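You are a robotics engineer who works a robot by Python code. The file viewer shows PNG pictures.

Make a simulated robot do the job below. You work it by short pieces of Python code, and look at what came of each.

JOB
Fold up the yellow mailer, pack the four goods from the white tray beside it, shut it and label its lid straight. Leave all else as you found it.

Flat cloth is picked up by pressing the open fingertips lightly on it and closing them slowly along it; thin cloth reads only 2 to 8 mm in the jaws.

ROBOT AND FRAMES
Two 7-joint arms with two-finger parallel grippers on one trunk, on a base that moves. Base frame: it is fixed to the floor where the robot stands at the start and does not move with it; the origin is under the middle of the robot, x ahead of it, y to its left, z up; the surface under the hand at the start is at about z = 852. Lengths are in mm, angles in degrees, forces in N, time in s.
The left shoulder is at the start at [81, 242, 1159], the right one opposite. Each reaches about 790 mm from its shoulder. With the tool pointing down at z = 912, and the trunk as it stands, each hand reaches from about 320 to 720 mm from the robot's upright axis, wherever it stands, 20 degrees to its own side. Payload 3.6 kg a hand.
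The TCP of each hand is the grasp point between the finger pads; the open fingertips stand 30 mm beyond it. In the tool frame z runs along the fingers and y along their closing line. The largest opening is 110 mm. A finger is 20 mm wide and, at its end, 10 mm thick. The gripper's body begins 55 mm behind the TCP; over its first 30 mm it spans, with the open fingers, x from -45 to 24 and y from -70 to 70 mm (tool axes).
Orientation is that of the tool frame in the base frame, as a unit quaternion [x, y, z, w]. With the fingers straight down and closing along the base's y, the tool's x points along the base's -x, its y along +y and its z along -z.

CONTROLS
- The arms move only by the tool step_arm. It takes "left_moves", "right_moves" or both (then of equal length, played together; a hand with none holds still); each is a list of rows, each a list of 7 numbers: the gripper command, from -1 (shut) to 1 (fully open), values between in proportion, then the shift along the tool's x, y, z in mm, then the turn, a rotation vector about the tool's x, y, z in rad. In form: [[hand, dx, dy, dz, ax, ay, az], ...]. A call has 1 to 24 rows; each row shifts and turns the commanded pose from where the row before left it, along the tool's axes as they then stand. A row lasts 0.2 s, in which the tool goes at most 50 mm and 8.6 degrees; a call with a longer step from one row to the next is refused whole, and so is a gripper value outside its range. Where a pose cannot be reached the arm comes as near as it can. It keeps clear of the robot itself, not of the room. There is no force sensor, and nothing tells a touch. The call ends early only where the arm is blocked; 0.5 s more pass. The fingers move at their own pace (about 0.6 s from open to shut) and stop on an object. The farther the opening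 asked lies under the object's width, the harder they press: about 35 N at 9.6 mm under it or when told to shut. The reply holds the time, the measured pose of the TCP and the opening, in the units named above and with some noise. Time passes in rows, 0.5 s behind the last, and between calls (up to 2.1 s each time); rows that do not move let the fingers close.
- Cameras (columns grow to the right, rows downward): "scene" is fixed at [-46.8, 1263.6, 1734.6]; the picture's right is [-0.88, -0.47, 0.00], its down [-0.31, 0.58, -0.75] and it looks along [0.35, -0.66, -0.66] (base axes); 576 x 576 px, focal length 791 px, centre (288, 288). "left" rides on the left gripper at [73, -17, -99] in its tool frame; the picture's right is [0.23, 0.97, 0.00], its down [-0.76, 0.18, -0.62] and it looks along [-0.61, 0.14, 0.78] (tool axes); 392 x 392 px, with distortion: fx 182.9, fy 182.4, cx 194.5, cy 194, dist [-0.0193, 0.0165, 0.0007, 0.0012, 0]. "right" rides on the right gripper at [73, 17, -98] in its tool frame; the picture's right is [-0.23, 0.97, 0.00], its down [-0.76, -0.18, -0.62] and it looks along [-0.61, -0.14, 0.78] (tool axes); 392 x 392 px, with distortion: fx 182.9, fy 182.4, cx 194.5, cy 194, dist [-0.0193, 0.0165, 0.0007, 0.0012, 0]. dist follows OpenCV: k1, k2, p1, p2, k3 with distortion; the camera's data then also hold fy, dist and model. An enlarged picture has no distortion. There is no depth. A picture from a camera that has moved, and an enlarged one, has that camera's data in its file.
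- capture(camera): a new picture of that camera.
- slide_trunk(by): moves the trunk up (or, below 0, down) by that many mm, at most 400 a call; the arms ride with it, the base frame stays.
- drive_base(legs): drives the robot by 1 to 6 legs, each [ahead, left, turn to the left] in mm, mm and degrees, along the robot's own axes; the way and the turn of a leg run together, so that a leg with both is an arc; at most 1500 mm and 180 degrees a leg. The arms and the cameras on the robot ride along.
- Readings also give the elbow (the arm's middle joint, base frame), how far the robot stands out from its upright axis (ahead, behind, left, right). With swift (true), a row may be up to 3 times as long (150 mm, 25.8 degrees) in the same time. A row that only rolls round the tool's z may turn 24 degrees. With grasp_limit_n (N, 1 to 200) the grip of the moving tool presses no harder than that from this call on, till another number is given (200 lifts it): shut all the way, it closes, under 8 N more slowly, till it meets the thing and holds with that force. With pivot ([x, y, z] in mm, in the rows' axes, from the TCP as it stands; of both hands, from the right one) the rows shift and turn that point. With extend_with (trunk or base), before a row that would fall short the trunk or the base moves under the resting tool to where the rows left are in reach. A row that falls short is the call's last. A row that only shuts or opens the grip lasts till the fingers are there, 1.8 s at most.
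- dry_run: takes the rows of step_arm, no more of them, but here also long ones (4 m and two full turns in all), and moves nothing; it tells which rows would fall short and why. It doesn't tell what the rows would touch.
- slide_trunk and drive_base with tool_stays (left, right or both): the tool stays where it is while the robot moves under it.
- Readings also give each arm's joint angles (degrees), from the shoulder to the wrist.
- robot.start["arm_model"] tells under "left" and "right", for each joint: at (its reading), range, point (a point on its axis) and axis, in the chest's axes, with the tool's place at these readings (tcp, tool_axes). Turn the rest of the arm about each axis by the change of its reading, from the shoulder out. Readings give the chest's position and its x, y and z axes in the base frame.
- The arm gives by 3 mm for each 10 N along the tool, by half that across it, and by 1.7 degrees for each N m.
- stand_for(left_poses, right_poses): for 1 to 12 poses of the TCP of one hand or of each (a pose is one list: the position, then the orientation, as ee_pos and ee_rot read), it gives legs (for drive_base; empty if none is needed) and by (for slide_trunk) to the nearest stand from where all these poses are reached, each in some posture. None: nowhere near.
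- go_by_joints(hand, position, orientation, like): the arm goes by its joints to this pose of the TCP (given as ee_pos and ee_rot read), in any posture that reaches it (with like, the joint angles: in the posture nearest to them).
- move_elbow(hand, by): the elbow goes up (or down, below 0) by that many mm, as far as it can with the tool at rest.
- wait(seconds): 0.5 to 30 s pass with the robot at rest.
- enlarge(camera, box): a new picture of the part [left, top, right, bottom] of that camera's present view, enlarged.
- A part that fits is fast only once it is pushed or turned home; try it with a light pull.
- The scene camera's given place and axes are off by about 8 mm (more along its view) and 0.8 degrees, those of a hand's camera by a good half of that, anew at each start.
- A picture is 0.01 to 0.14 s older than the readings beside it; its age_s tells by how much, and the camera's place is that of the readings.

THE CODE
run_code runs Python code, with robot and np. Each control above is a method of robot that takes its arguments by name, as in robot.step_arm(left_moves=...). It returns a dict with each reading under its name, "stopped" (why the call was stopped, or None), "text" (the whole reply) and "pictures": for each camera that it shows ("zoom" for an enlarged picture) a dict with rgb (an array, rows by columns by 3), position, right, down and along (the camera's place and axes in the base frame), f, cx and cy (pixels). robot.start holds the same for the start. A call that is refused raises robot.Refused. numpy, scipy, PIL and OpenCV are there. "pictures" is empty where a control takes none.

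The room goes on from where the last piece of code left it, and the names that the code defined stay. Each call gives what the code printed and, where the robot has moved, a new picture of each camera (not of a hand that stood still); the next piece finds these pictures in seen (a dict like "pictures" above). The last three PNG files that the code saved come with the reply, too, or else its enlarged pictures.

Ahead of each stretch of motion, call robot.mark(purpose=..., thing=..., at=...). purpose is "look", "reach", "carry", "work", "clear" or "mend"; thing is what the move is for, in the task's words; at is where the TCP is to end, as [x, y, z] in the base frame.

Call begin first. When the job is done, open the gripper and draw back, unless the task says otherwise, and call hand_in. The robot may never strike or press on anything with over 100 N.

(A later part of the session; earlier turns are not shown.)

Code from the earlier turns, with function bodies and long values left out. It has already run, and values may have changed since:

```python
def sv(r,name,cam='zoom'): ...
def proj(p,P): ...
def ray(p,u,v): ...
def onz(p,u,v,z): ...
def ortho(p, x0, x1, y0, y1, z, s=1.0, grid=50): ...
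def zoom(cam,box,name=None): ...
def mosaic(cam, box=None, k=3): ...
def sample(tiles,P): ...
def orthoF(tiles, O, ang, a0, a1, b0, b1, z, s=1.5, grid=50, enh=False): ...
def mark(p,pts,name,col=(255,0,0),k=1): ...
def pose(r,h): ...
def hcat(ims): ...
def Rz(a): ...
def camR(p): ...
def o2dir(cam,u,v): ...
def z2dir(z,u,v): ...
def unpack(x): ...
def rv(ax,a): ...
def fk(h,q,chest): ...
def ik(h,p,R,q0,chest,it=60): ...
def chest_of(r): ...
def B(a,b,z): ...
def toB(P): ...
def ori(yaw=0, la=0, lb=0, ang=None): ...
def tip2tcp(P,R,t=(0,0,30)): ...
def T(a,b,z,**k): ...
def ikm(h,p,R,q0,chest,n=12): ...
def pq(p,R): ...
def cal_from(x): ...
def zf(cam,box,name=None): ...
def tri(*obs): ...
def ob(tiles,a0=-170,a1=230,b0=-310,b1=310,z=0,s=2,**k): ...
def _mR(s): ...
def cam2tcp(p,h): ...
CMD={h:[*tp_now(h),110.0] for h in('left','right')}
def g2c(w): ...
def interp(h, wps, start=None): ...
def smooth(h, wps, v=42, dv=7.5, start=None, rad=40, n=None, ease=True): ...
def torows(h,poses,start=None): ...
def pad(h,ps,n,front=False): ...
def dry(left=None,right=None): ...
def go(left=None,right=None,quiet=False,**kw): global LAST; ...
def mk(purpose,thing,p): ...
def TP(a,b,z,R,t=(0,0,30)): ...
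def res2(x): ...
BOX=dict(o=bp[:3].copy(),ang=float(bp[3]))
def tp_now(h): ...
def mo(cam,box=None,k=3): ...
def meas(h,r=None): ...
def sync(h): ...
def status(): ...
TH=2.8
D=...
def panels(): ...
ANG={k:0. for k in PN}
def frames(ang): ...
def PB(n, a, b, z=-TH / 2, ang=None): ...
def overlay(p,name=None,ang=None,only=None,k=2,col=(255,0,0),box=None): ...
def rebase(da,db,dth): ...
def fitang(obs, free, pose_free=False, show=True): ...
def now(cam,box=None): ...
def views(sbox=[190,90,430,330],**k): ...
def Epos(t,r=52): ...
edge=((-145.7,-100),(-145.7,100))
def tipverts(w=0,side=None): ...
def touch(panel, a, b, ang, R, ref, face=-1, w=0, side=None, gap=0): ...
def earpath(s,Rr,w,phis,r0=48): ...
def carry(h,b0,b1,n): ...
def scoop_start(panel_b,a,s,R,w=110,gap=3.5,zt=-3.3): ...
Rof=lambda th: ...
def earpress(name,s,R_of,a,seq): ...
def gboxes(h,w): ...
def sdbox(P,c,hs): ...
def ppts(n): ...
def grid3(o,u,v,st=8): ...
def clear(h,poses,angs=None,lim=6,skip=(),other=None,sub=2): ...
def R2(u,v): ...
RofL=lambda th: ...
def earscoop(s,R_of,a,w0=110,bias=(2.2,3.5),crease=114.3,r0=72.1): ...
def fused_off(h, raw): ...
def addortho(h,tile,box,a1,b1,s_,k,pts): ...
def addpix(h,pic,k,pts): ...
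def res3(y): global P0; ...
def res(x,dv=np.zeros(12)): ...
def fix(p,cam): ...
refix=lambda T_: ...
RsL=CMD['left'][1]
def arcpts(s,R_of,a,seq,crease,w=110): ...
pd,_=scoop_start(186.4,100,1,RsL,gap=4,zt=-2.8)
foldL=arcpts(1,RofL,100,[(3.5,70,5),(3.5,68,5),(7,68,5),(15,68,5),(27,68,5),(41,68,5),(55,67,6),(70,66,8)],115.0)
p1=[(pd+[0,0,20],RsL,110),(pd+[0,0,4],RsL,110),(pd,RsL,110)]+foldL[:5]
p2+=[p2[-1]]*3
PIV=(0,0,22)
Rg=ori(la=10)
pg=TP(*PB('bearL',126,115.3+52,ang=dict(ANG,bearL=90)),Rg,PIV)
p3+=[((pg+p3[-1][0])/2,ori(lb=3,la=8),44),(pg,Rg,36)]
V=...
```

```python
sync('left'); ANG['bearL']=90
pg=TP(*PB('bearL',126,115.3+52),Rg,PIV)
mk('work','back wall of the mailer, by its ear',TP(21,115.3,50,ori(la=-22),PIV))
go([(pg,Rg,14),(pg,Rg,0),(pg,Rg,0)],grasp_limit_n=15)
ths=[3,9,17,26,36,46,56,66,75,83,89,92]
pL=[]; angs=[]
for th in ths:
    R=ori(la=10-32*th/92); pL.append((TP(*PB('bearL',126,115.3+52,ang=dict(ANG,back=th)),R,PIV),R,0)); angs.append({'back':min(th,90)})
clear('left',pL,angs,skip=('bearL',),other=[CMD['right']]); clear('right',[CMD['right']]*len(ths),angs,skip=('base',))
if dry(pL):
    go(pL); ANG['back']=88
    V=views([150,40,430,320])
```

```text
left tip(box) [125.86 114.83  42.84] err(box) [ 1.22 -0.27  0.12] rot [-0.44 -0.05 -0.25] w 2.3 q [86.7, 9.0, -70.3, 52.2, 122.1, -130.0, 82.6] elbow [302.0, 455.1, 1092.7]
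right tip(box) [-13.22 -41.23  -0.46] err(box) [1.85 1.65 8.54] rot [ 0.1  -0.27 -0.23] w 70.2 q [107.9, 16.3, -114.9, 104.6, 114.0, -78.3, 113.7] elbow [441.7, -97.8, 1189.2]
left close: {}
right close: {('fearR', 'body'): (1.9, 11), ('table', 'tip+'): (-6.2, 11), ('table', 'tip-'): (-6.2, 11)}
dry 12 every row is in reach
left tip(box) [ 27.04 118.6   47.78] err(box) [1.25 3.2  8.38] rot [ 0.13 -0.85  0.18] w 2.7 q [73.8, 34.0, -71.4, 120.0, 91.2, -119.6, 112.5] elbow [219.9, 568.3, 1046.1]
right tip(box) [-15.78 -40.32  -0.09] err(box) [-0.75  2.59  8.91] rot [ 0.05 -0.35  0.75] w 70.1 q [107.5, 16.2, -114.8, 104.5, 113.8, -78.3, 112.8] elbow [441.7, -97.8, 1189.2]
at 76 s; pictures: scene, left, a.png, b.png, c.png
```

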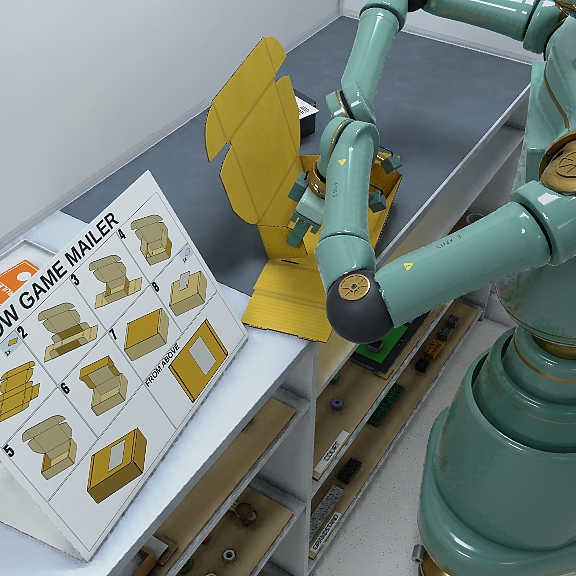

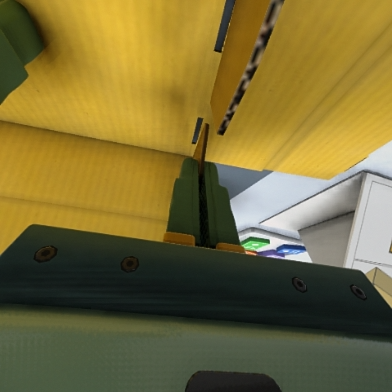

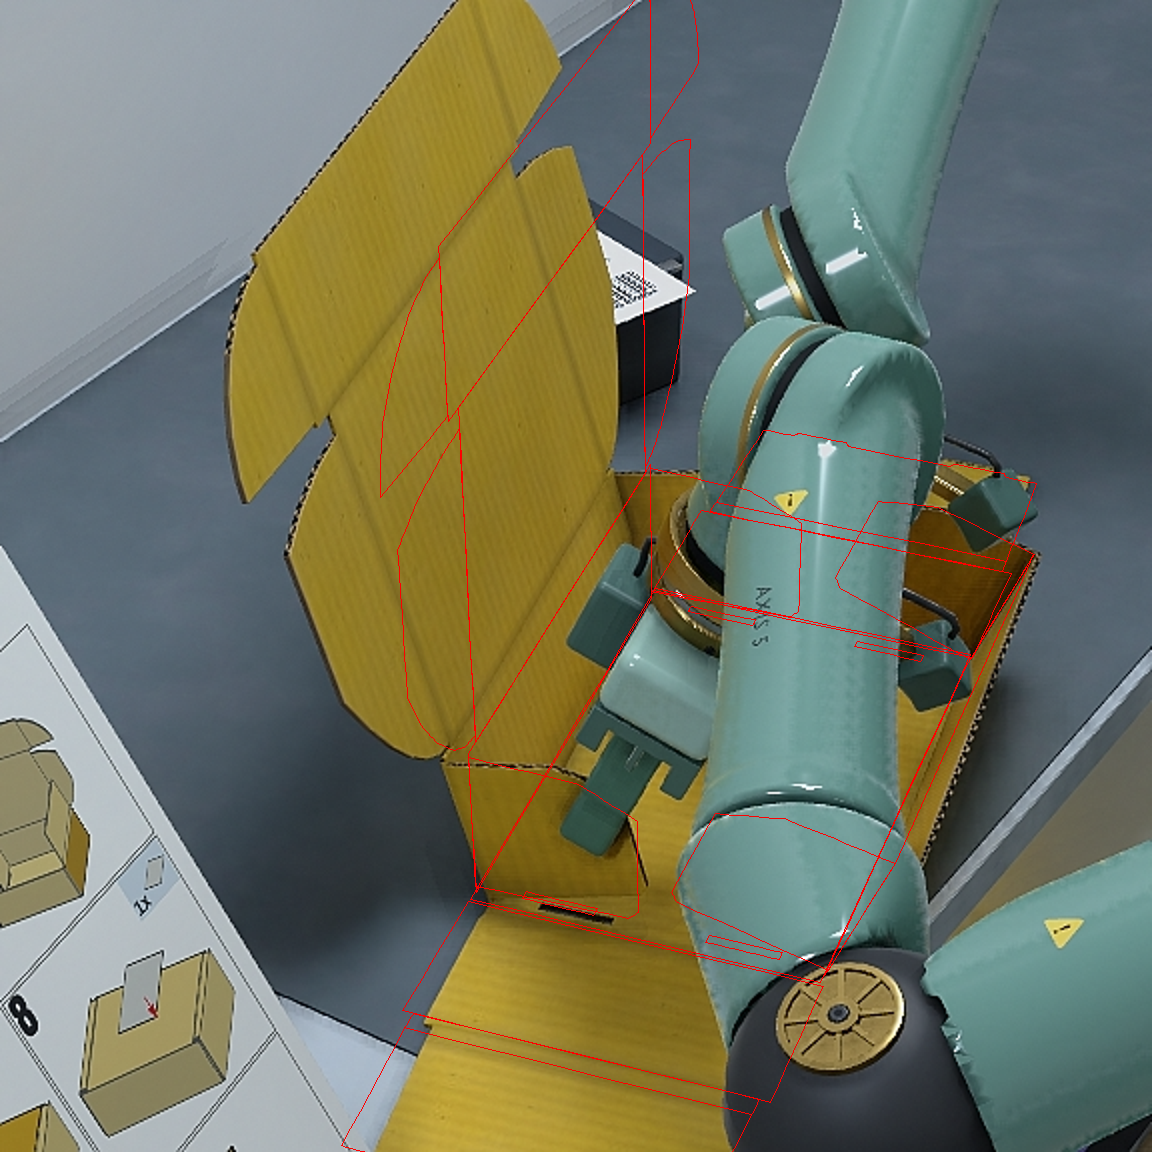

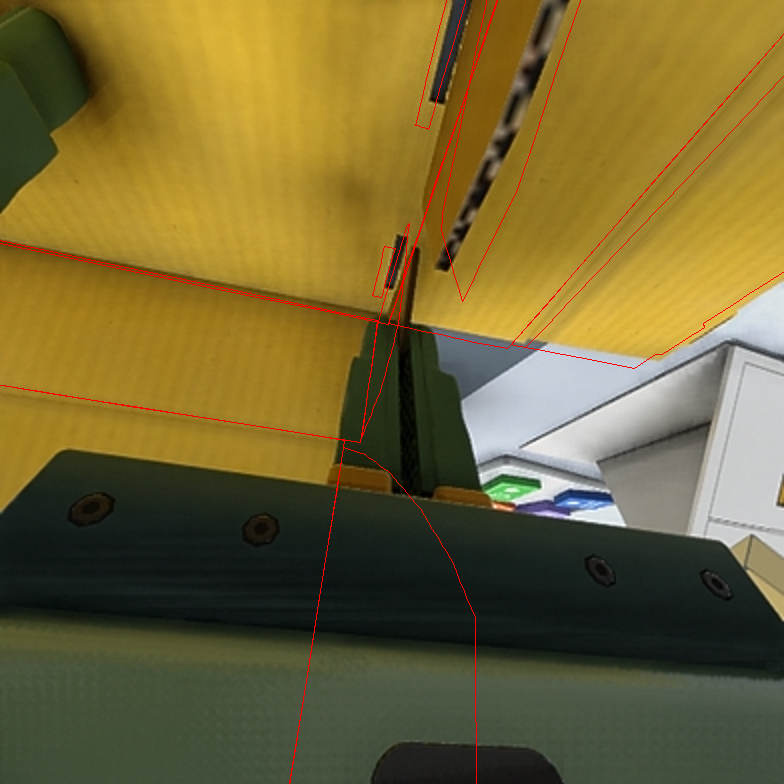

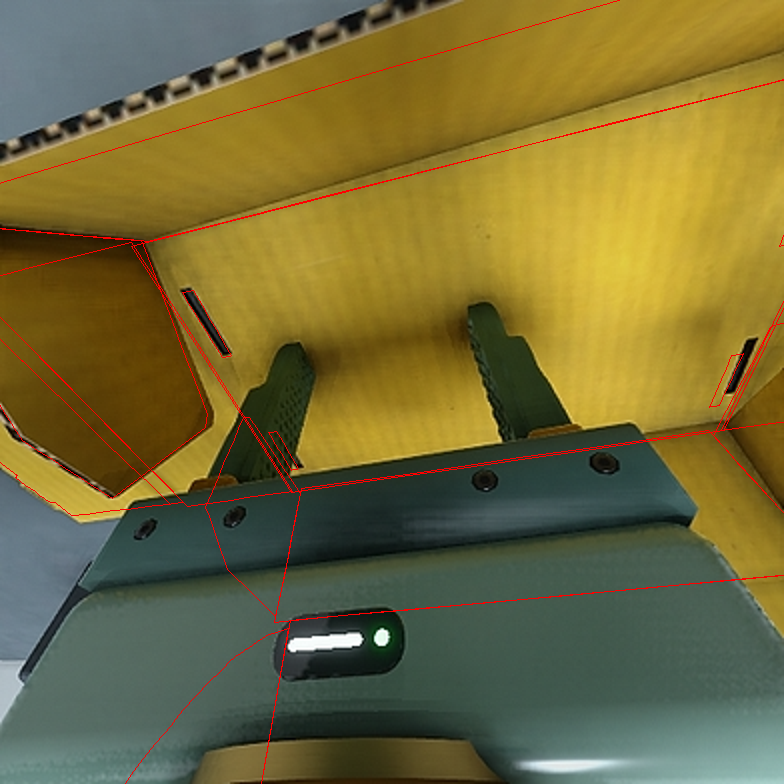

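```python
s_,l_,r_=V['s'],V['l'],V['r']
def H(u,v): return u/2,v/2
obs=[(r_,'base',(-56.3,-111.7,0),*H(186,289)),(r_,'base',(-24.6,-111.7,0),*H(227,355)),(r_,'base',(24.6,111.7,0),*H(753,339)),(r_,'base',(56.3,111.7,0),*H(730,393)),
(l_,'base',(-24.6,111.7,0),*H(437,102)),(l_,'base',(24.6,111.7,0),*H(402,236)),(l_,'base',(56.3,111.7,0),*H(389,289)),(s_,'outerL',(77.7,194.8,0),*H(426,1022)),
(s_,'back',(148.7,115.3),*H(441,761)),(s_,'back',(148.7,-115.3),*H(610,469)),(s_,'bearL',(131.2,187.1),*H(633,819)),(s_,'bearL',(83.5,187.1),*H(647,884)),
(s_,'lid',(304,107.6),*H(330,415)),(s_,'flap',(375.8,118.4),*H(254,256)),(s_,'cherryL',(310.5,184.3),*H(245,500)),(s_,'cherryR',(310.5,-184.3),*H(561,68)),(s_,'dustR',(281,-172),*H(572,147)),(s_,'dustL',(281,172),*H(288,553)),
(r_,'front',edge,*H(4,152)),(r_,'front',edge,*H(445,3)),(r_,'fearR',(-131.2,-187.1),*H(113,495)),(l_,'fearL',(-131.2,187.1),*H(442,268))]
fitang(obs,['back','bearL','lid','flap','front','fearR','fearL'],True)
print(toB(meas('left')[0]+meas('left')[1]@np.array(PIV,float)),PB('bearL',126,115.3+52))
```

```text
{'back': np.float64(76.5), 'bearL': np.float64(88.5), 'lid': np.float64(-4.7), 'flap': np.float64(-0.1), 'front': np.float64(67.8), 'fearR': np.float64(90.7), 'fearL': np.float64(91.3), 'da': np.float64(-4.0), 'db': np.float64(2.4), 'dth': np.float64(2.0)} max res 5.7 {'o': array([426.27, 213.41, 855.3 ]), 'ang': np.float64(11.011294956132943)}
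[ 31.94 115.17  55.16] [ 37.2  116.7   59.25]
at 76 s; pictures: none, as the robot has not moved
```

```python
c_=toB(CMD['left'][0]+CMD['left'][1]@np.array(PIV,float)); print(c_)
pL=[]
for f in (0.3,0.6,0.85,1.0):
    R=ori(la=-22-8*f); pt=c_+(np.array([19.5,114.5,32.5])-c_)*f
    pL.append((TP(*pt,R,PIV),R,0))
clear('left',pL,{'back':90},skip=('bearL',),other=[CMD['right']])
if dry(pL):
    mk('work','back wall of the mailer, by its ear',pL[-1][0]); go(pL); ANG['back']=89
    V=views([170,40,430,300])
```

```text
[ 30.28 111.95  46.65]
left close: {}
dry 4 every row is in reach
left tip(box) [ 22.65 115.7   33.68] err(box) [-1.27  1.39  7.86] rot [-0.12 -0.93 -0.5 ] w 2.6 q [68.7, 35.8, -73.9, 127.0, 77.5, -118.5, 116.8] elbow [200.5, 567.9, 1026.0]
right tip(box) [-13.   -42.38  -0.04] err(box) [-0.47  2.49  8.96] rot [ 0.03 -0.46  0.66] w 70.1 q [107.5, 16.2, -114.8, 104.4, 113.7, -78.3, 112.9] elbow [441.0, -96.4, 1189.9]
at 77 s; pictures: scene, left, a.png, b.png, c.png
```

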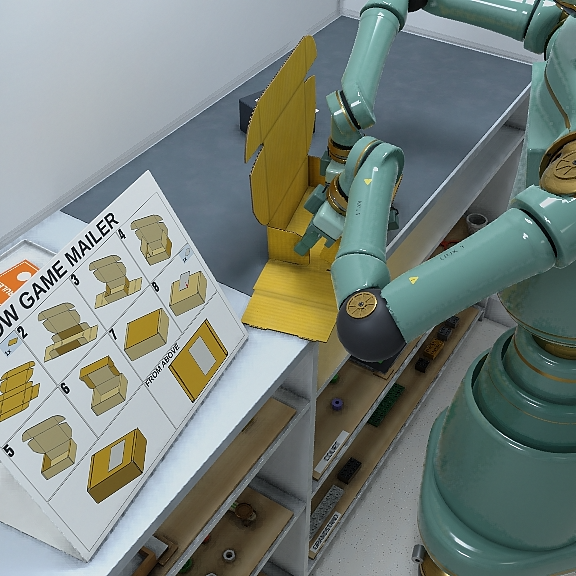

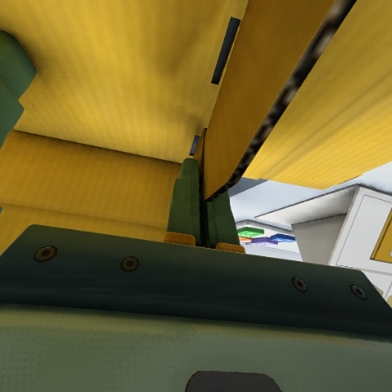

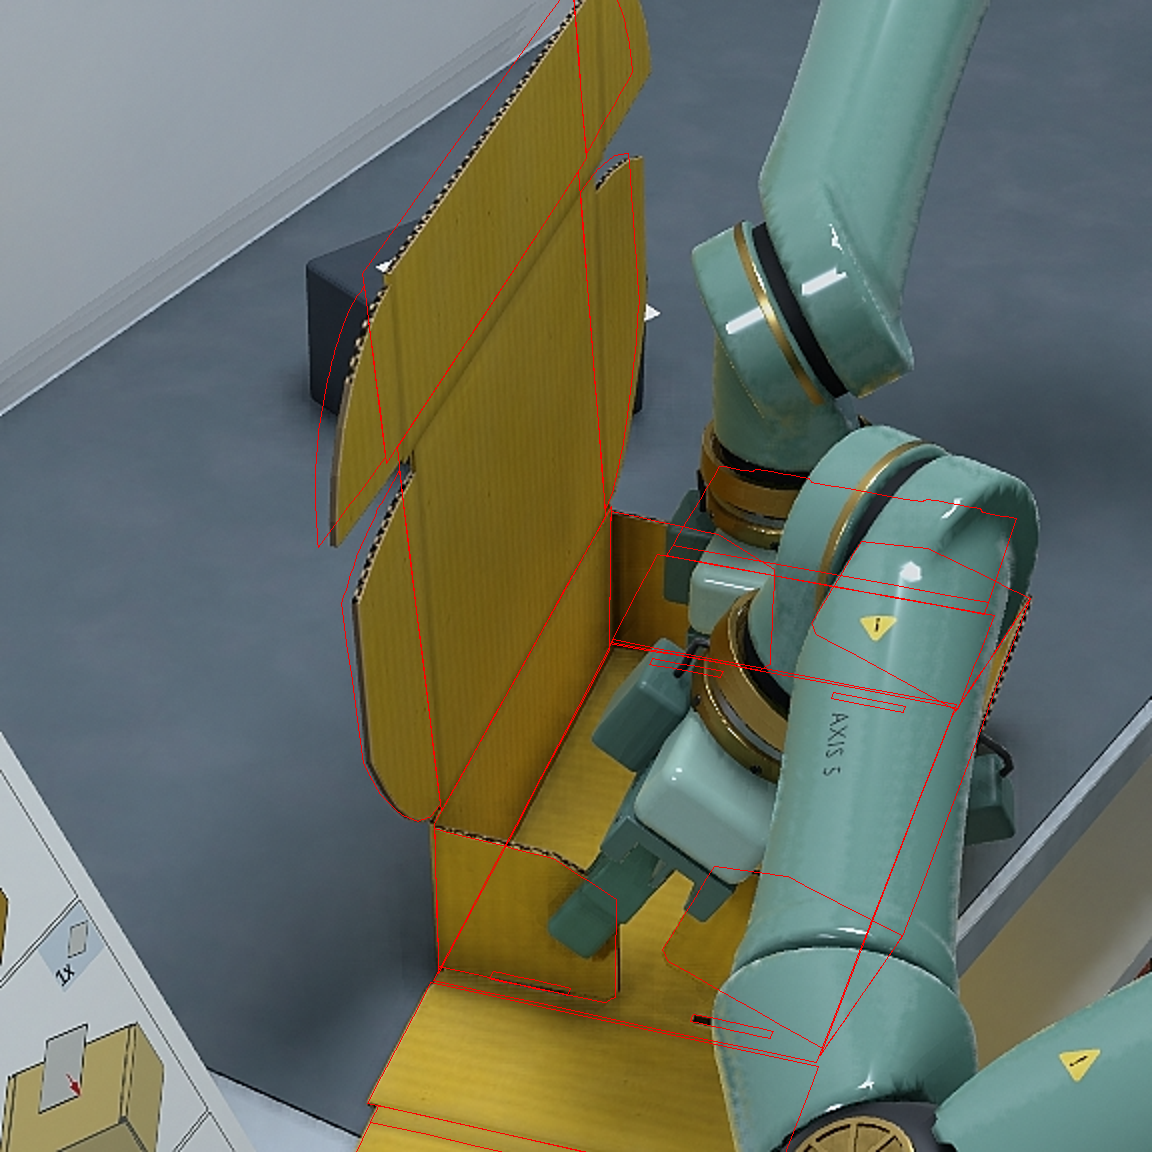

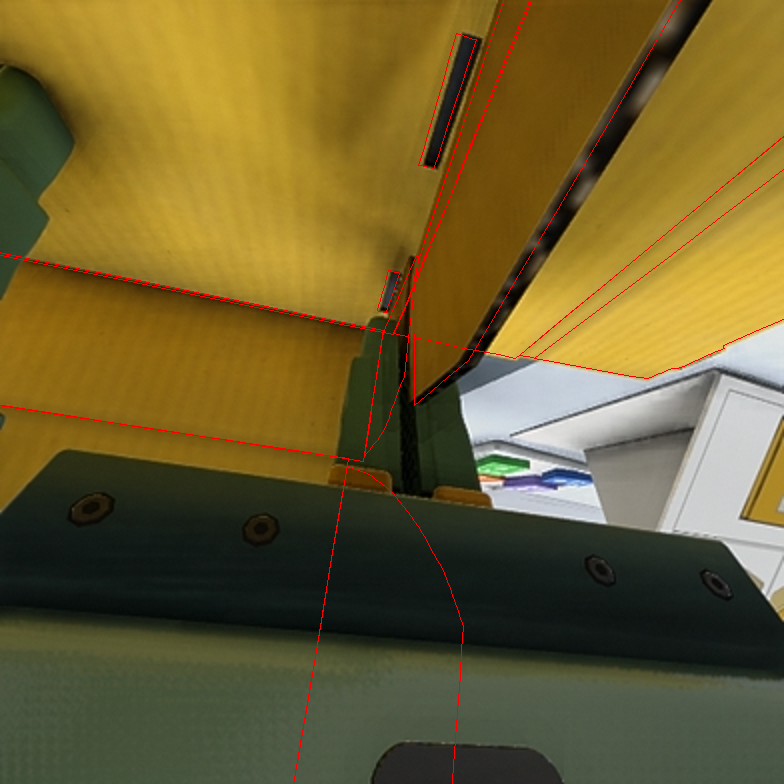

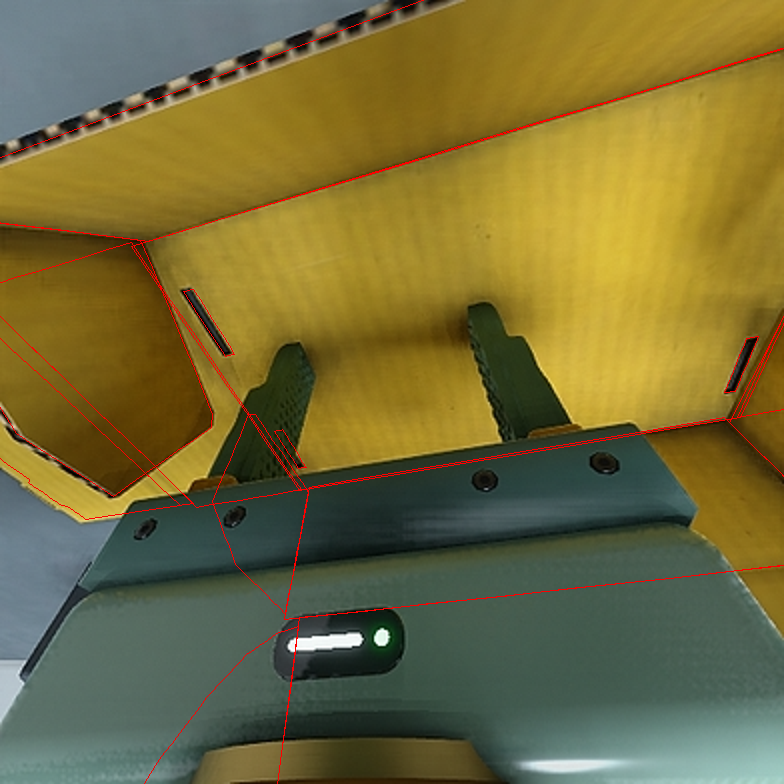

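```python
ANG.update(back=90,bearL=90,lid=-2,flap=0)
p,R,w=CMD['left']; pL=[(p,R,0),(p+Rz(BOX['ang'])@[-1.5,0,-2.5],R,0)]
Rp=ori(la=-8); FE=(9.5,0,29.7)
def fe(th,dz=0): return (TP(*(PB('fearR',-76.1-58.5,-115.3-65,ang=dict(ANG,front=th))+[0,0,dz]),Rp,FE),Rp,0)
p0=CMD['right']
pR=[tuple(p0)]*2+[(p0[0]+[0,0,12],p0[1],70)]+smooth('right',[(TP(-18,-60,75,ori(la=-4)),ori(la=-4),0),(fe(68,22)[0],Rp,0),fe(68,4)],start=(p0[0]+[0,0,12],p0[1],70),v=30,rad=15)
n0=len(pR)
pR+=[fe(72),fe(78),fe(84),fe(89),fe(92,-1)]+[fe(92,-1)]*4
clear('right',pR[3:n0],other=pL[-1:])
if dry(pL,pR):
    mk('work','front wall of the mailer, by its ear',pR[-1][0]); go(pL,pR,grasp_limit_n=200); ANG['front']=90
    V=views([170,40,430,300])
```

```text
right close: {('fearR', 'tip+'): (2.2, 6), ('fearR', 'tip-'): (2.2, 6)}
dry 19 every row is in reach
left tip(box) [ 22.05 115.02  32.4 ] err(box) [-0.6   0.71  8.94] rot [-0.06 -1.46 -0.58] w 2.1 q [68.3, 36.1, -74.0, 127.7, 76.5, -118.4, 116.9] elbow [198.2, 572.2, 1023.1]
right tip(box) [   0.36 -114.06   55.76] err(box) [-0.05  0.36  0.93] rot [ 0.13 -0.14  0.22] w 0.2 q [117.1, 30.3, -115.6, 118.6, 110.1, -80.7, 113.0] elbow [427.0, -176.4, 1229.5]
at 81 s; pictures: scene, right, a.png, b.png, c.png
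```

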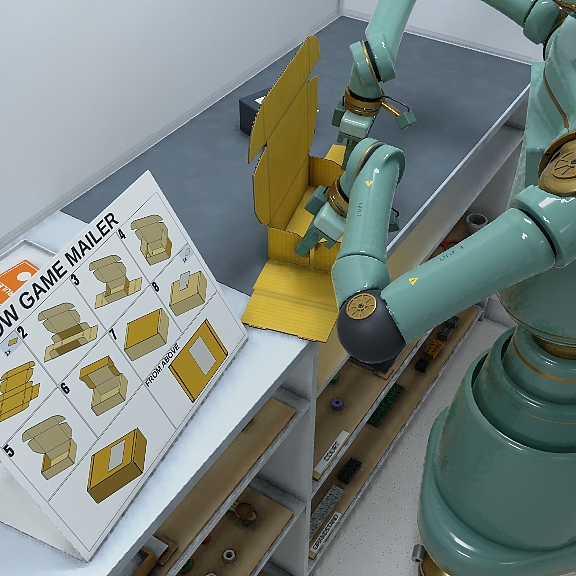

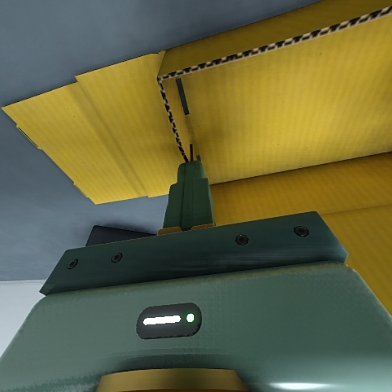

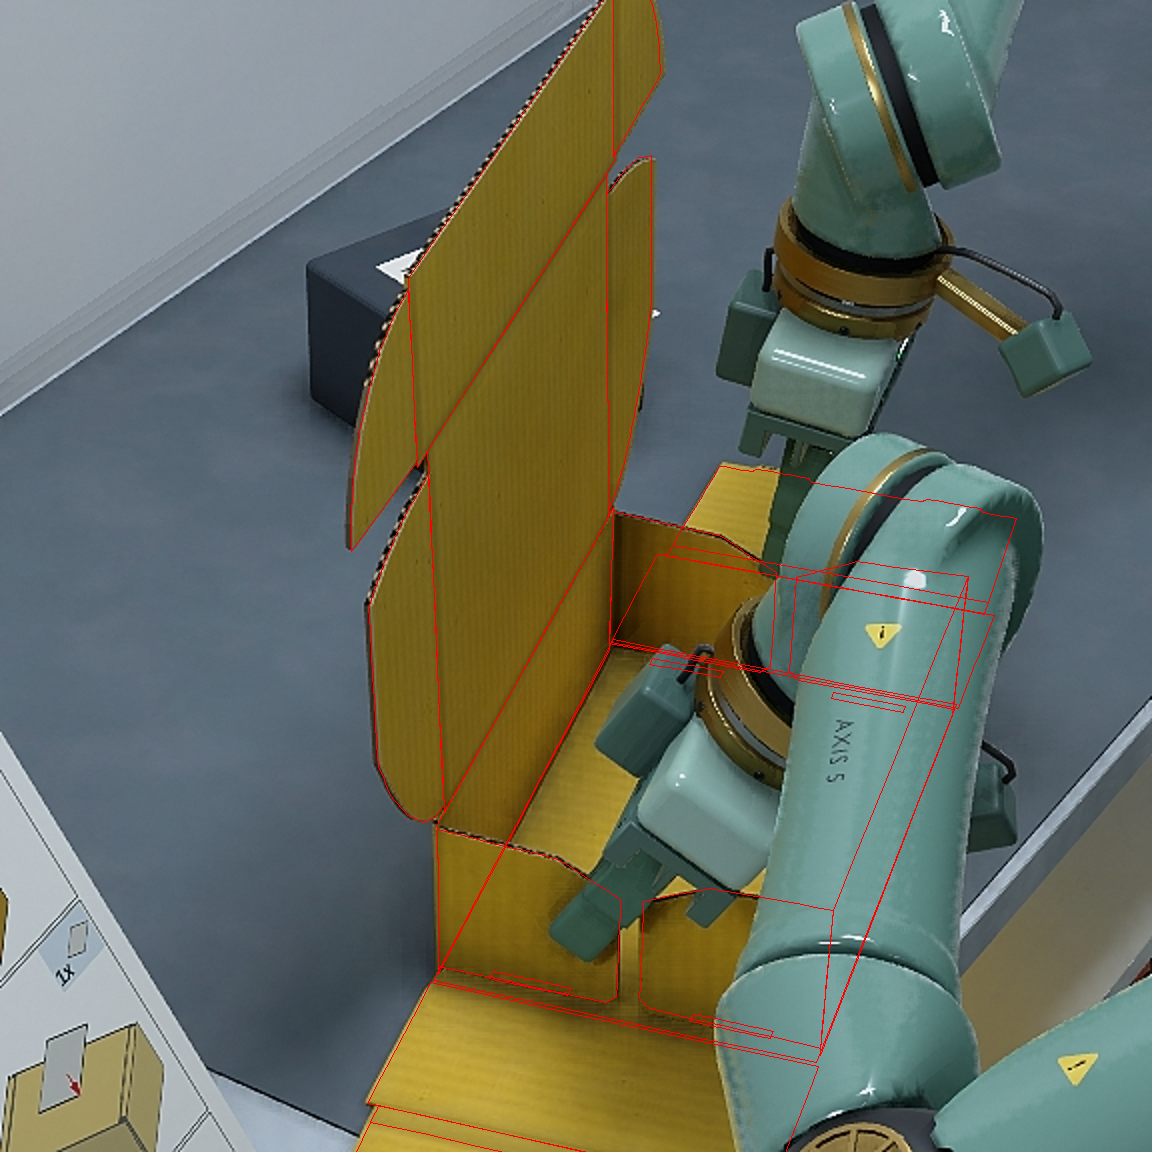

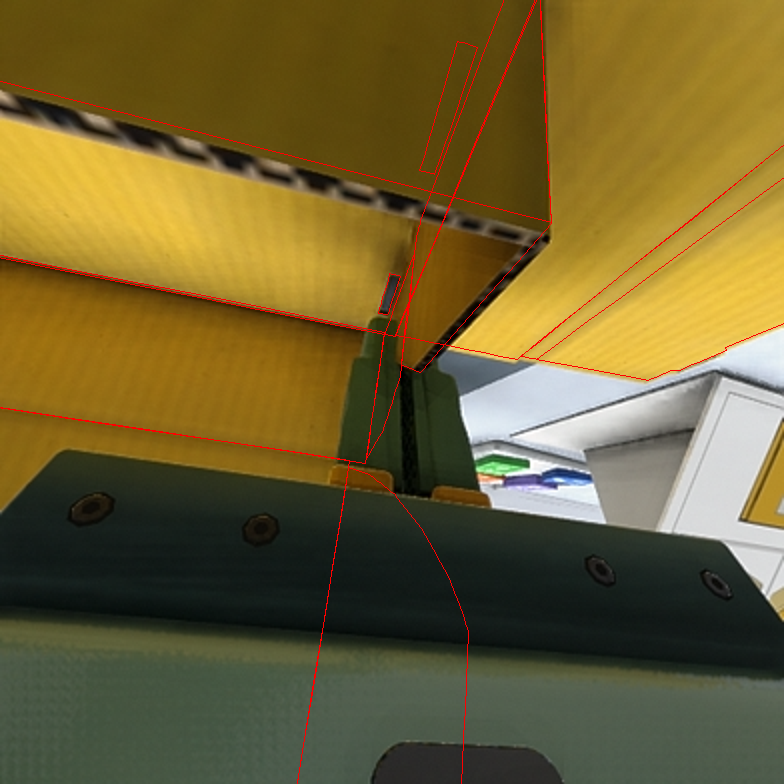

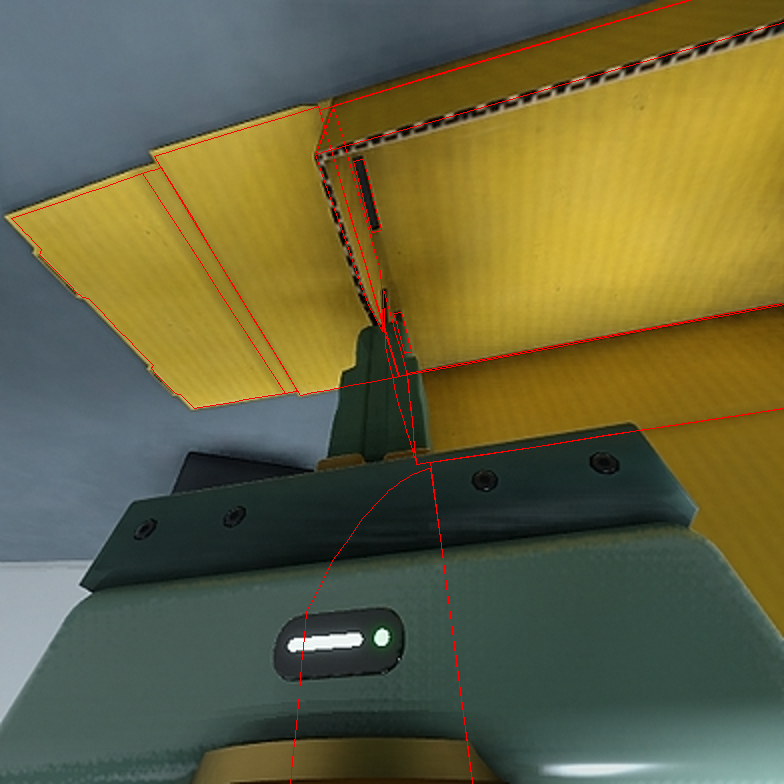

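```python
Rs=ori(lb=-4.5); W0=76
ps,_=scoop_start(275.5,8,-1,Rs,w=W0,gap=5,zt=4)
pR=[fe(88),fe(83),fe(78),fe(73,2),fe(70,14)]
pR+=smooth('right',[(TP(-25,-165,92,ori(la=-5)),ori(la=-5),W0),(ps+[0,0,50],Rs,W0),(ps,Rs,W0)],start=pR[-1],rad=30,v=38)
ANG['front']=77
clear('right',pR[5:],other=[CMD['left']])
if dry(None,pR):
    mk('work','front and back walls of the mailer',CMD['right'][0]); robot.wait(seconds=6)
    mk('reach','right side wall of the mailer',pR[-1][0]); go(None,pR)
    V={'l':now('left'),'r':now('right')}; hcat([overlay(V['l'],only=['front','fear','base']),overlay(V['r'])]).save('a.png')
    TRx=mo('right',[0,40,392,260]); ob(TRx,-80,90,-310,-100,s=5,grid=10).save('b.png')
```

```text
right close: {}
dry 12 every row is in reach
left tip(box) [ 22.18 115.12  31.64] err(box) [-0.43  0.8   8.21] rot [-0.05 -1.36 -0.57] w 2.1 q [68.3, 36.1, -74.0, 127.6, 76.5, -118.3, 116.8] elbow [200.0, 571.7, 1024.7]
right tip(box) [   7.96 -242.82    5.6 ] err(box) [-0.08 -0.24 -1.89] rot [ 0.07 -0.08  0.07] w 76.3 q [109.2, 54.2, -117.2, 115.3, 110.9, -77.9, 84.4] elbow [386.0, -294.4, 1180.5]
at 90 s; pictures: scene, right, a.png, b.png
```

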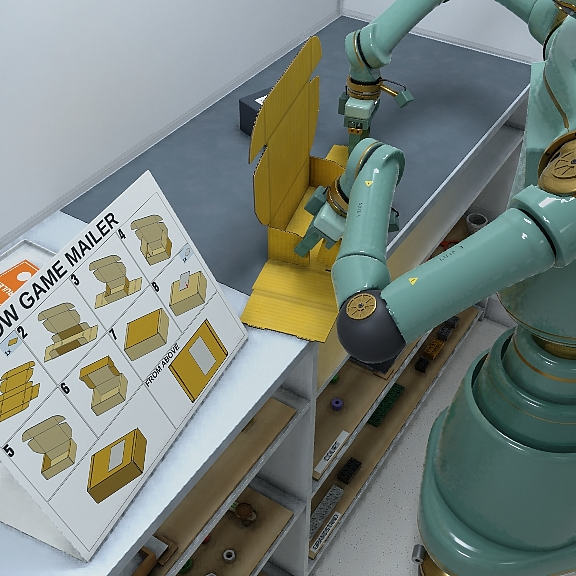

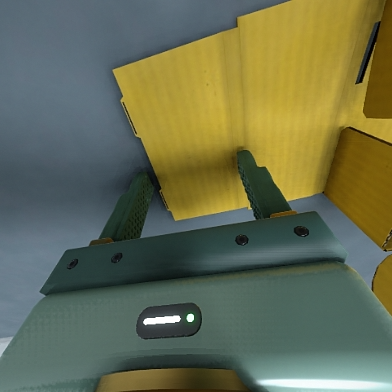

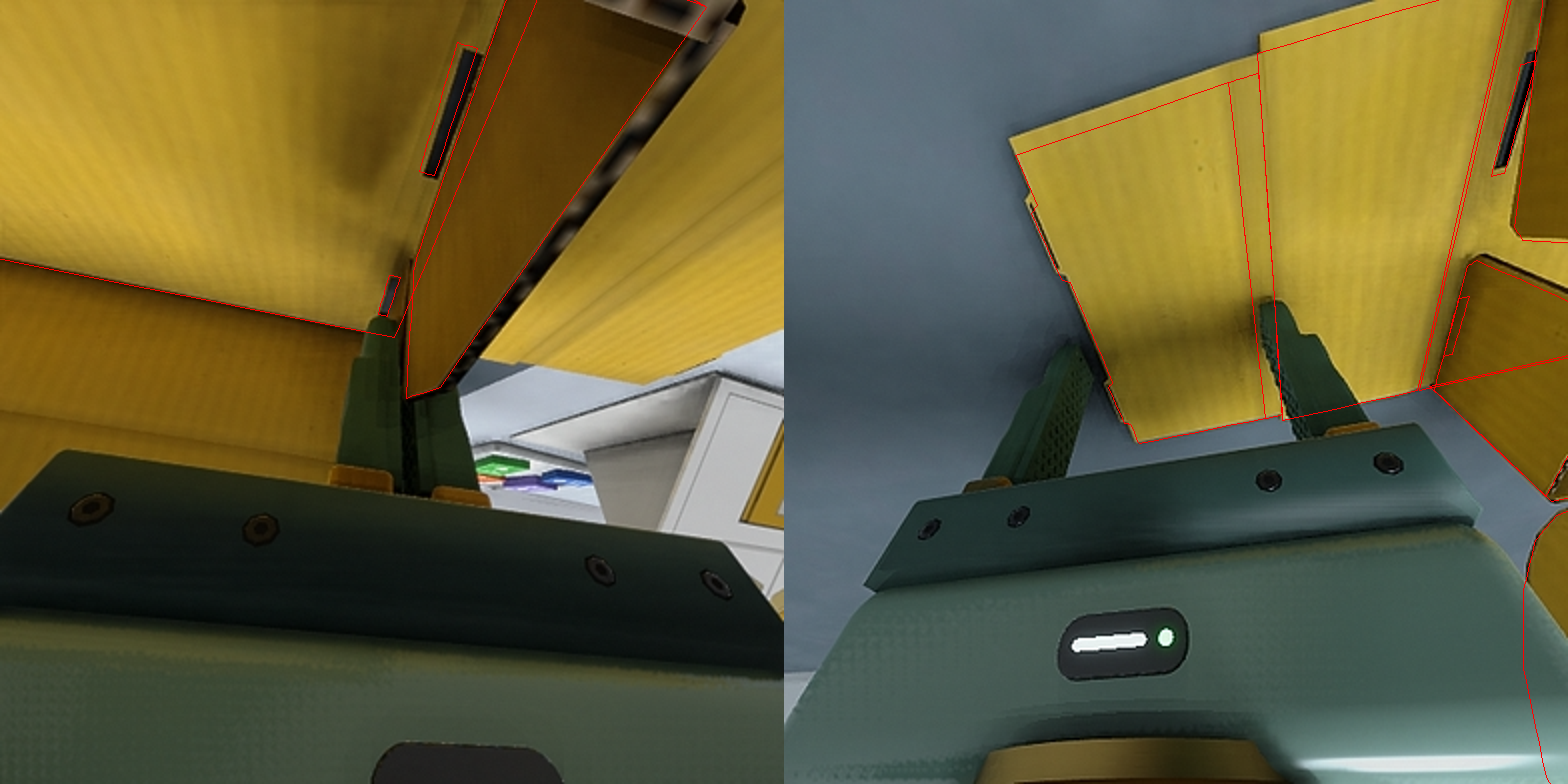

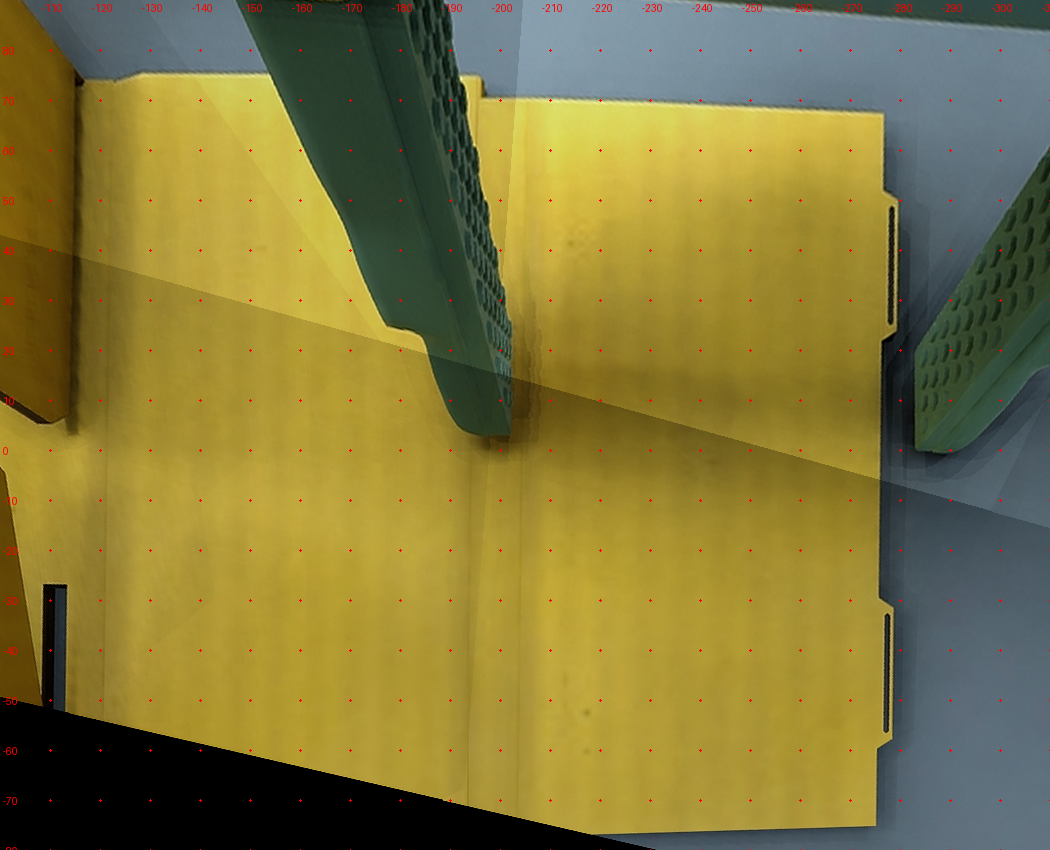

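```python
rebase(-1.2,0,-0.52); ANG.update(front=78); sync('right')
def sideang(n,t1,phi,f=0.5): return {'outer'+n:t1,'strip'+n:phi*f,'inner'+n:phi*(1-f)}
def sgn(R,s): return float(np.sign(((R@[0,1,0])@Rz(BOX['ang']))[1])*s)
def side_scoop(s,a,w,yaw=0):
    n='L' if s>0 else 'R'; out=[]; an=[]
    for phi,bias,ext,lean,ww in [(0,1.5,0.8,4.5,w),(0,3.5,0.8,4.5,w),(2,3.8,0.8,4.5,w),(6,4.1,0.8,4.5,w),(13,4.5,0.8,4.5,w),(24,4.8,0.8,5,w),(37,4.8,0.8,8,w),(50,5.5,2,12,w),(60,5,8,18,w),(66,1.5,15,23,w)]:
        A=dict(ANG,**sideang(n,0,phi)); R=ori(yaw=yaw,lb=s*lean)
        P=PB('inner'+n,a,s*(275.5-bias),ang=A); out.append((TP(*P,R,(0,sgn(R,s)*ww/2,30-ext)),R,ww)); an.append(A)
    return out,an
def side_grip(s,a,t1,phi,w=0,yaw=0,push=0,off=0):
    n='L' if s>0 else 'R'; A=dict(ANG,**sideang(n,t1,phi)); R=ori(yaw=yaw,lb=s*(90-t1-phi))
    P=PB('inner'+n,a,s*(275.5-push),ang=A)
    return (TP(*P,R,(0,sgn(R,s)*off,8)),R,w),A
def side_two(s,a,t1,phi,rO,rI,yaw=0,sq=0):
    n='L' if s>0 else 'R'; A=dict(ANG,**sideang(n,t1,phi))
    PO=PB('outer'+n,a,s*(D['ow']-rO),-TH,A); PI=PB('inner'+n,a,s*(D['st']+rI),-TH,A); d=PI-PO
    lean=np.degrees(np.arctan2(d[2],-s*d[1])); R=ori(yaw=yaw,lb=s*lean)
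    return (TP(*((PO+PI)/2),R,(0,0,29.5)),R,max(0,np.linalg.norm(d)-sq)),A,lean
A0=4
sc_,scA=side_scoop(-1,A0,W0)
lift=[side_grip(-1,A0,t1,ph,push=pu) for t1,ph,pu in [(3,67,0),(11,63,0.3),(22,57,0.6),(34,50,1),(46,43,1),(58,36,1),(70,30,1.2),(81,25,1.5),(89,22,1.5),(93,20,1.5)]]
TAB=[(47,93,12,50),(55,93,12,50),(63,93,12,50),(71,92,12,50),(79,92,12,50),(86,92,13,50),(90,96,15,50),(90,110,21,48),(90,124,27,46),(90,138,33,45),(90,151,37,44),(90,163,40,42),(90,172,41,42),(90,180,42,42)]
two=[side_two(-1,A0,*t) for t in TAB]
for t,q in zip(TAB,two): print(t,round(q[2],1),round(q[0][2],1),toB(q[0][0]),PB('innerR',0,-278.5,ang=q[1]))
sk=('innerR','stripR','outerR')
clear('right',sc_,scA,skip=('innerR',),other=[CMD['left']]); clear('right',[q[0] for q in lift],[q[1] for q in lift],skip=('innerR',),other=[CMD['left']]); clear('right',[q[0] for q in two],[q[1] for q in two],other=[CMD['left']])
dry(None,sc_+[q[0] for q in lift]); dry(None,[lift[5][0],two[4][0]]+[q[0] for q in two])
```

```text
(47, 93, 12, 50) 59.5 60.7 [   4.   -174.37   83.54] [   0.   -114.03  109.28]
(55, 93, 12, 50) 51.5 60.7 [   4.   -162.04   90.06] [  0.   -98.7  107.15]
(63, 93, 12, 50) 43.5 60.7 [   4.   -148.92   94.79] [  0.   -83.82 102.9 ]
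(71, 92, 12, 50) 36.4 61.0 [   4.   -135.79   97.84] [  0.   -70.11  97.91]
(79, 92, 12, 50) 28.4 61.0 [   4.   -121.84   98.84] [  0.   -56.79  89.78]
(86, 92, 13, 50) 22.2 61.3 [   4.   -110.02   97.46] [  0.   -46.16  81.2 ]
(90, 96, 15, 50) 16.7 60.8 [   4.   -102.34   93.79] [  0.   -40.72  70.32]
(90, 110, 21, 48) 11.7 55.8 [   4.   -101.62   85.34] [  0.   -44.08  51.78]
(90, 124, 27, 46) 8.0 49.1 [   4.   -102.81   77.44] [  0.   -51.7   34.66]
(90, 138, 33, 45) 5.3 41.5 [   4.   -105.08   70.1 ] [  0.   -63.11  19.95]
(90, 151, 37, 44) 2.7 33.1 [   4.   -107.85   65.04] [  0.   -76.48   9.17]
(90, 163, 40, 42) 3.8 24.4 [   4.   -112.82   62.05] [  0.   -90.58   2.14]
(90, 172, 41, 42) 0.8 18.0 [   4.   -114.42   60.43] [   0.   -101.88   -1.12]
(90, 180, 42, 42) 0.0 12.2 [   4.  -116.9   59.3] [   0.  -112.2   -2.5]
right close: {('outerR', 'tip+'): (3.9, 1), ('stripR', 'tip+'): (3.9, 1), ('table', 'tip-'): (-0.2, 0)}
right close: {}
right close: {('outerR', 'tip-'): (-0.1, 6), ('stripR', 'tip-'): (3.4, 2), ('innerR', 'tip+'): (-0.2, 10), ('outerR', 'shank-'): (0.0, 13), ('stripR', 'shank-'): (0.0, 13), ('innerR', 'shank+'): (-0.0, 13), ('stripR', 'shank+'): (0.0, 13), ('fearR', 'tip+'): (3.6, 13), ('bearR', 'tip+'): (3.1, 13), ('bearR', 'shank+'): (3.1, 13)}
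dry 20 every row is in reach
dry 16 every row is in reach
at 90 s; pictures: scene
```

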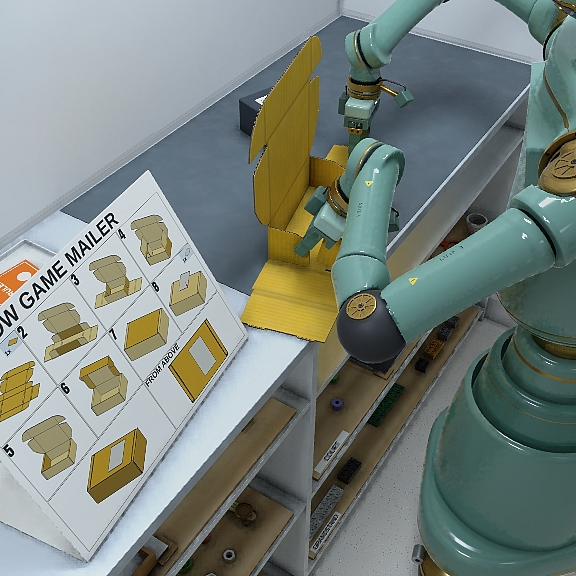

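```python
pd,_=scoop_start(275.5,A0,-1,Rs,w=W0,gap=2.5,zt=-3.8)
for i in (0,1): sc_[i]=(sc_[i][0]+[0,0,pd[2]-sc_[i][0][2]+0.1*i],Rs,W0)
p1=[(pd,Rs,W0),sc_[0],sc_[1],sc_[1]]+sc_[2:7]
mk('work','right side wall of the mailer',p1[-1][0]); go(None,p1)
ANG.update(sideang('R',0,37)); V={'l':now('left'),'r':now('right')}; hcat([overlay(V['l'],only=['front','fear','base']),overlay(V['r'])]).save('a.png')
```

```text
left tip(box) [ 24.64 117.9   30.27] err(box) [1.91 3.02 6.86] rot [ 0.16 -1.27  0.39] w 2.1 q [68.2, 36.1, -74.1, 127.1, 76.2, -118.5, 117.4] elbow [194.0, 572.1, 1027.4]
right tip(box) [   6.14 -221.02   46.44] err(box) [ 2.07 -1.67  0.38] rot [-0.51 -0.15  0.12] w 77.4 q [113.8, 54.4, -114.7, 118.4, 117.0, -80.2, 87.5] elbow [378.4, -293.8, 1197.3]
at 92 s; pictures: scene, right, a.png
```

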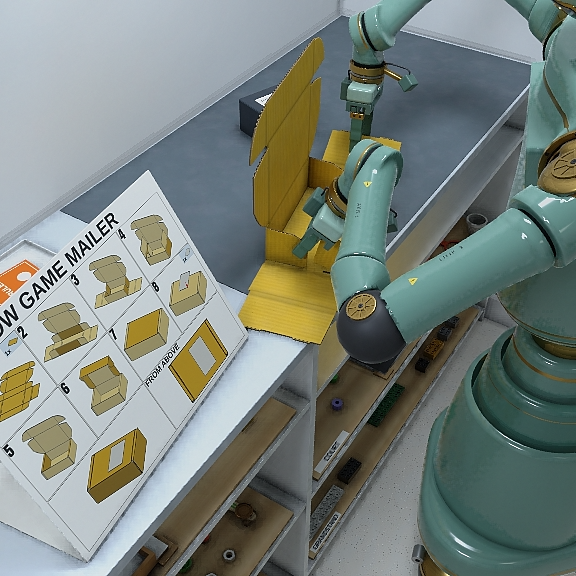

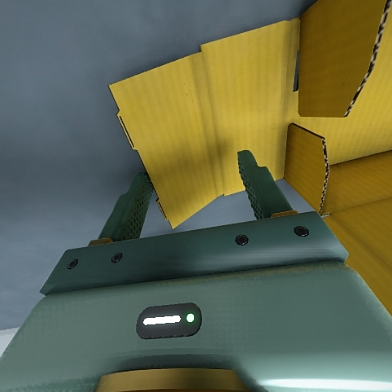

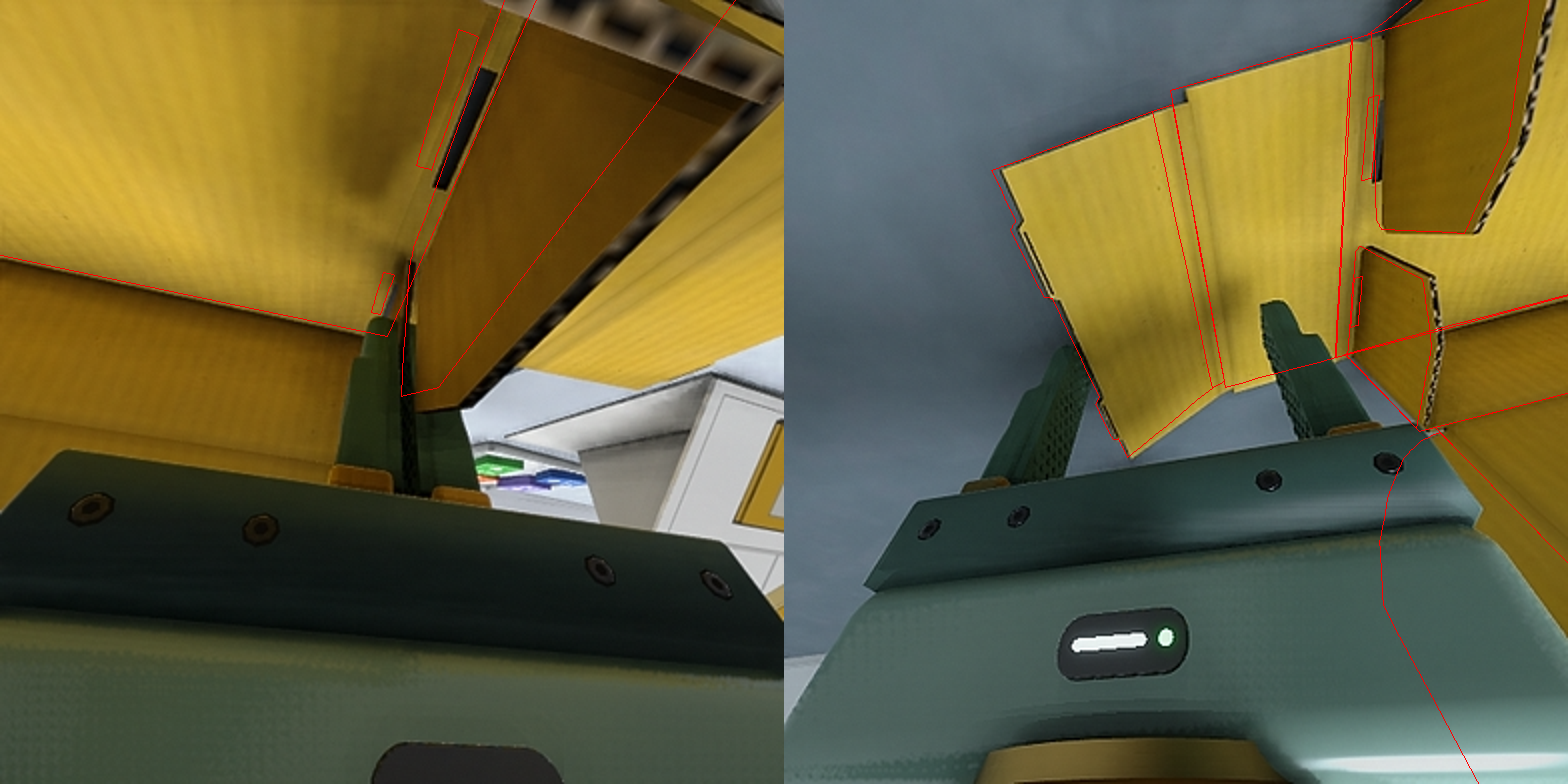

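```python
l_,r_=V['l'],V['r']
obs=[(l_,'base',(-56.3,111.7,0),*H(488,70)),(l_,'base',(-24.6,111.7,0),*H(440,189)),(l_,'base',((75,-100,0),(75,100,0)),*H(5,258)),
(r_,'outerR',(-77.7,-194.8,0),*R2(1185,87)),(r_,'outerR',(77.7,-194.8,0),*R2(1234,392)),(r_,'innerR',(-70.5,-275.5,0),*R2(1003,169)),(r_,'innerR',(70.5,-275.5,0),*R2(1131,457)),
(r_,'base',(-24.6,-114.1,0),*R2(1373,182)),(r_,'back',(146.4,-115.3),*R2(1424,430)),(r_,'bearR',(131.2,-187.1),*R2(1434,279)),(r_,'fearR',(-131.2,-187.1),*R2(1478,233)),(l_,'fearL',(-131.2,187.1),*H(418,412)),(l_,'fearL',(-143.9,162.2),*H(468,404))]
fitang(obs,['outerR','stripR','innerR','front','fearR','bearR','fearL'],True)
```

```text
{'outerR': np.float64(2.3), 'stripR': np.float64(29.2), 'innerR': np.float64(-0.8), 'front': np.float64(76.2), 'fearR': np.float64(88.8), 'bearR': np.float64(90.0), 'fearL': np.float64(91.3), 'da': np.float64(3.6), 'db': np.float64(5.3), 'dth': np.float64(-0.7)} max res 1.1 {'o': array([427.67, 219.02, 855.3 ]), 'ang': np.float64(9.792249491997625)}
at 92 s; pictures: none, as the robot has not moved
```

```python
A0=3; p1=[]
for phi,bias,ext,lean in [(41,2.8,1.5,9),(51,3.5,4,13),(60,3,10,18),(66,1.5,18,23)]:
    A=dict(ANG,**sideang('R',0,phi,0.6)); R=ori(lb=-lean)
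    p1.append((TP(*PB('innerR',A0,-(275.5-bias),ang=A),R,(0,-W0/2,30-ext)),R,W0))
p1+=[side_grip(-1,A0,0,67,w=w,off=w/2-1.4 if w>3 else 0)[0] for w in (52,28,10,0,0)]
lift=[side_grip(-1,A0,t1,ph,push=pu) for t1,ph,pu in [(4,66,0),(12,62,0.3),(22,57,0.6),(34,50,1),(46,43,1),(58,36,1),(70,30,1.2),(81,25,1.5),(88,22,1.5),(92,20,1.5)]]
if dry(None,p1+[q[0] for q in lift]):
    mk('work','right side wall of the mailer',p1[-1][0]); go(None,p1)
    ANG.update(sideang('R',0,67)); V={'l':now('left'),'r':now('right')}; hcat([overlay(V['l'],only=['front','fear','base']),overlay(V['r'])]).save('a.png')
```

```text
dry 19 every row is in reach
left tip(box) [ 19.25 111.44  29.17] err(box) [1.5  1.99 5.8 ] rot [-0.19 -1.15 -0.47] w 2.1 q [68.0, 36.1, -74.0, 127.2, 76.0, -117.8, 116.4] elbow [194.0, 572.1, 1027.4]
right tip(box) [   4.98 -219.03   50.41] err(box) [1.93 2.43 1.05] rot [ 0.91 -0.03 -0.16] w 2.1 q [106.5, 64.3, -108.2, 117.9, 120.3, -68.3, 71.0] elbow [350.4, -331.0, 1167.6]
at 94 s; pictures: scene, right, a.png
```

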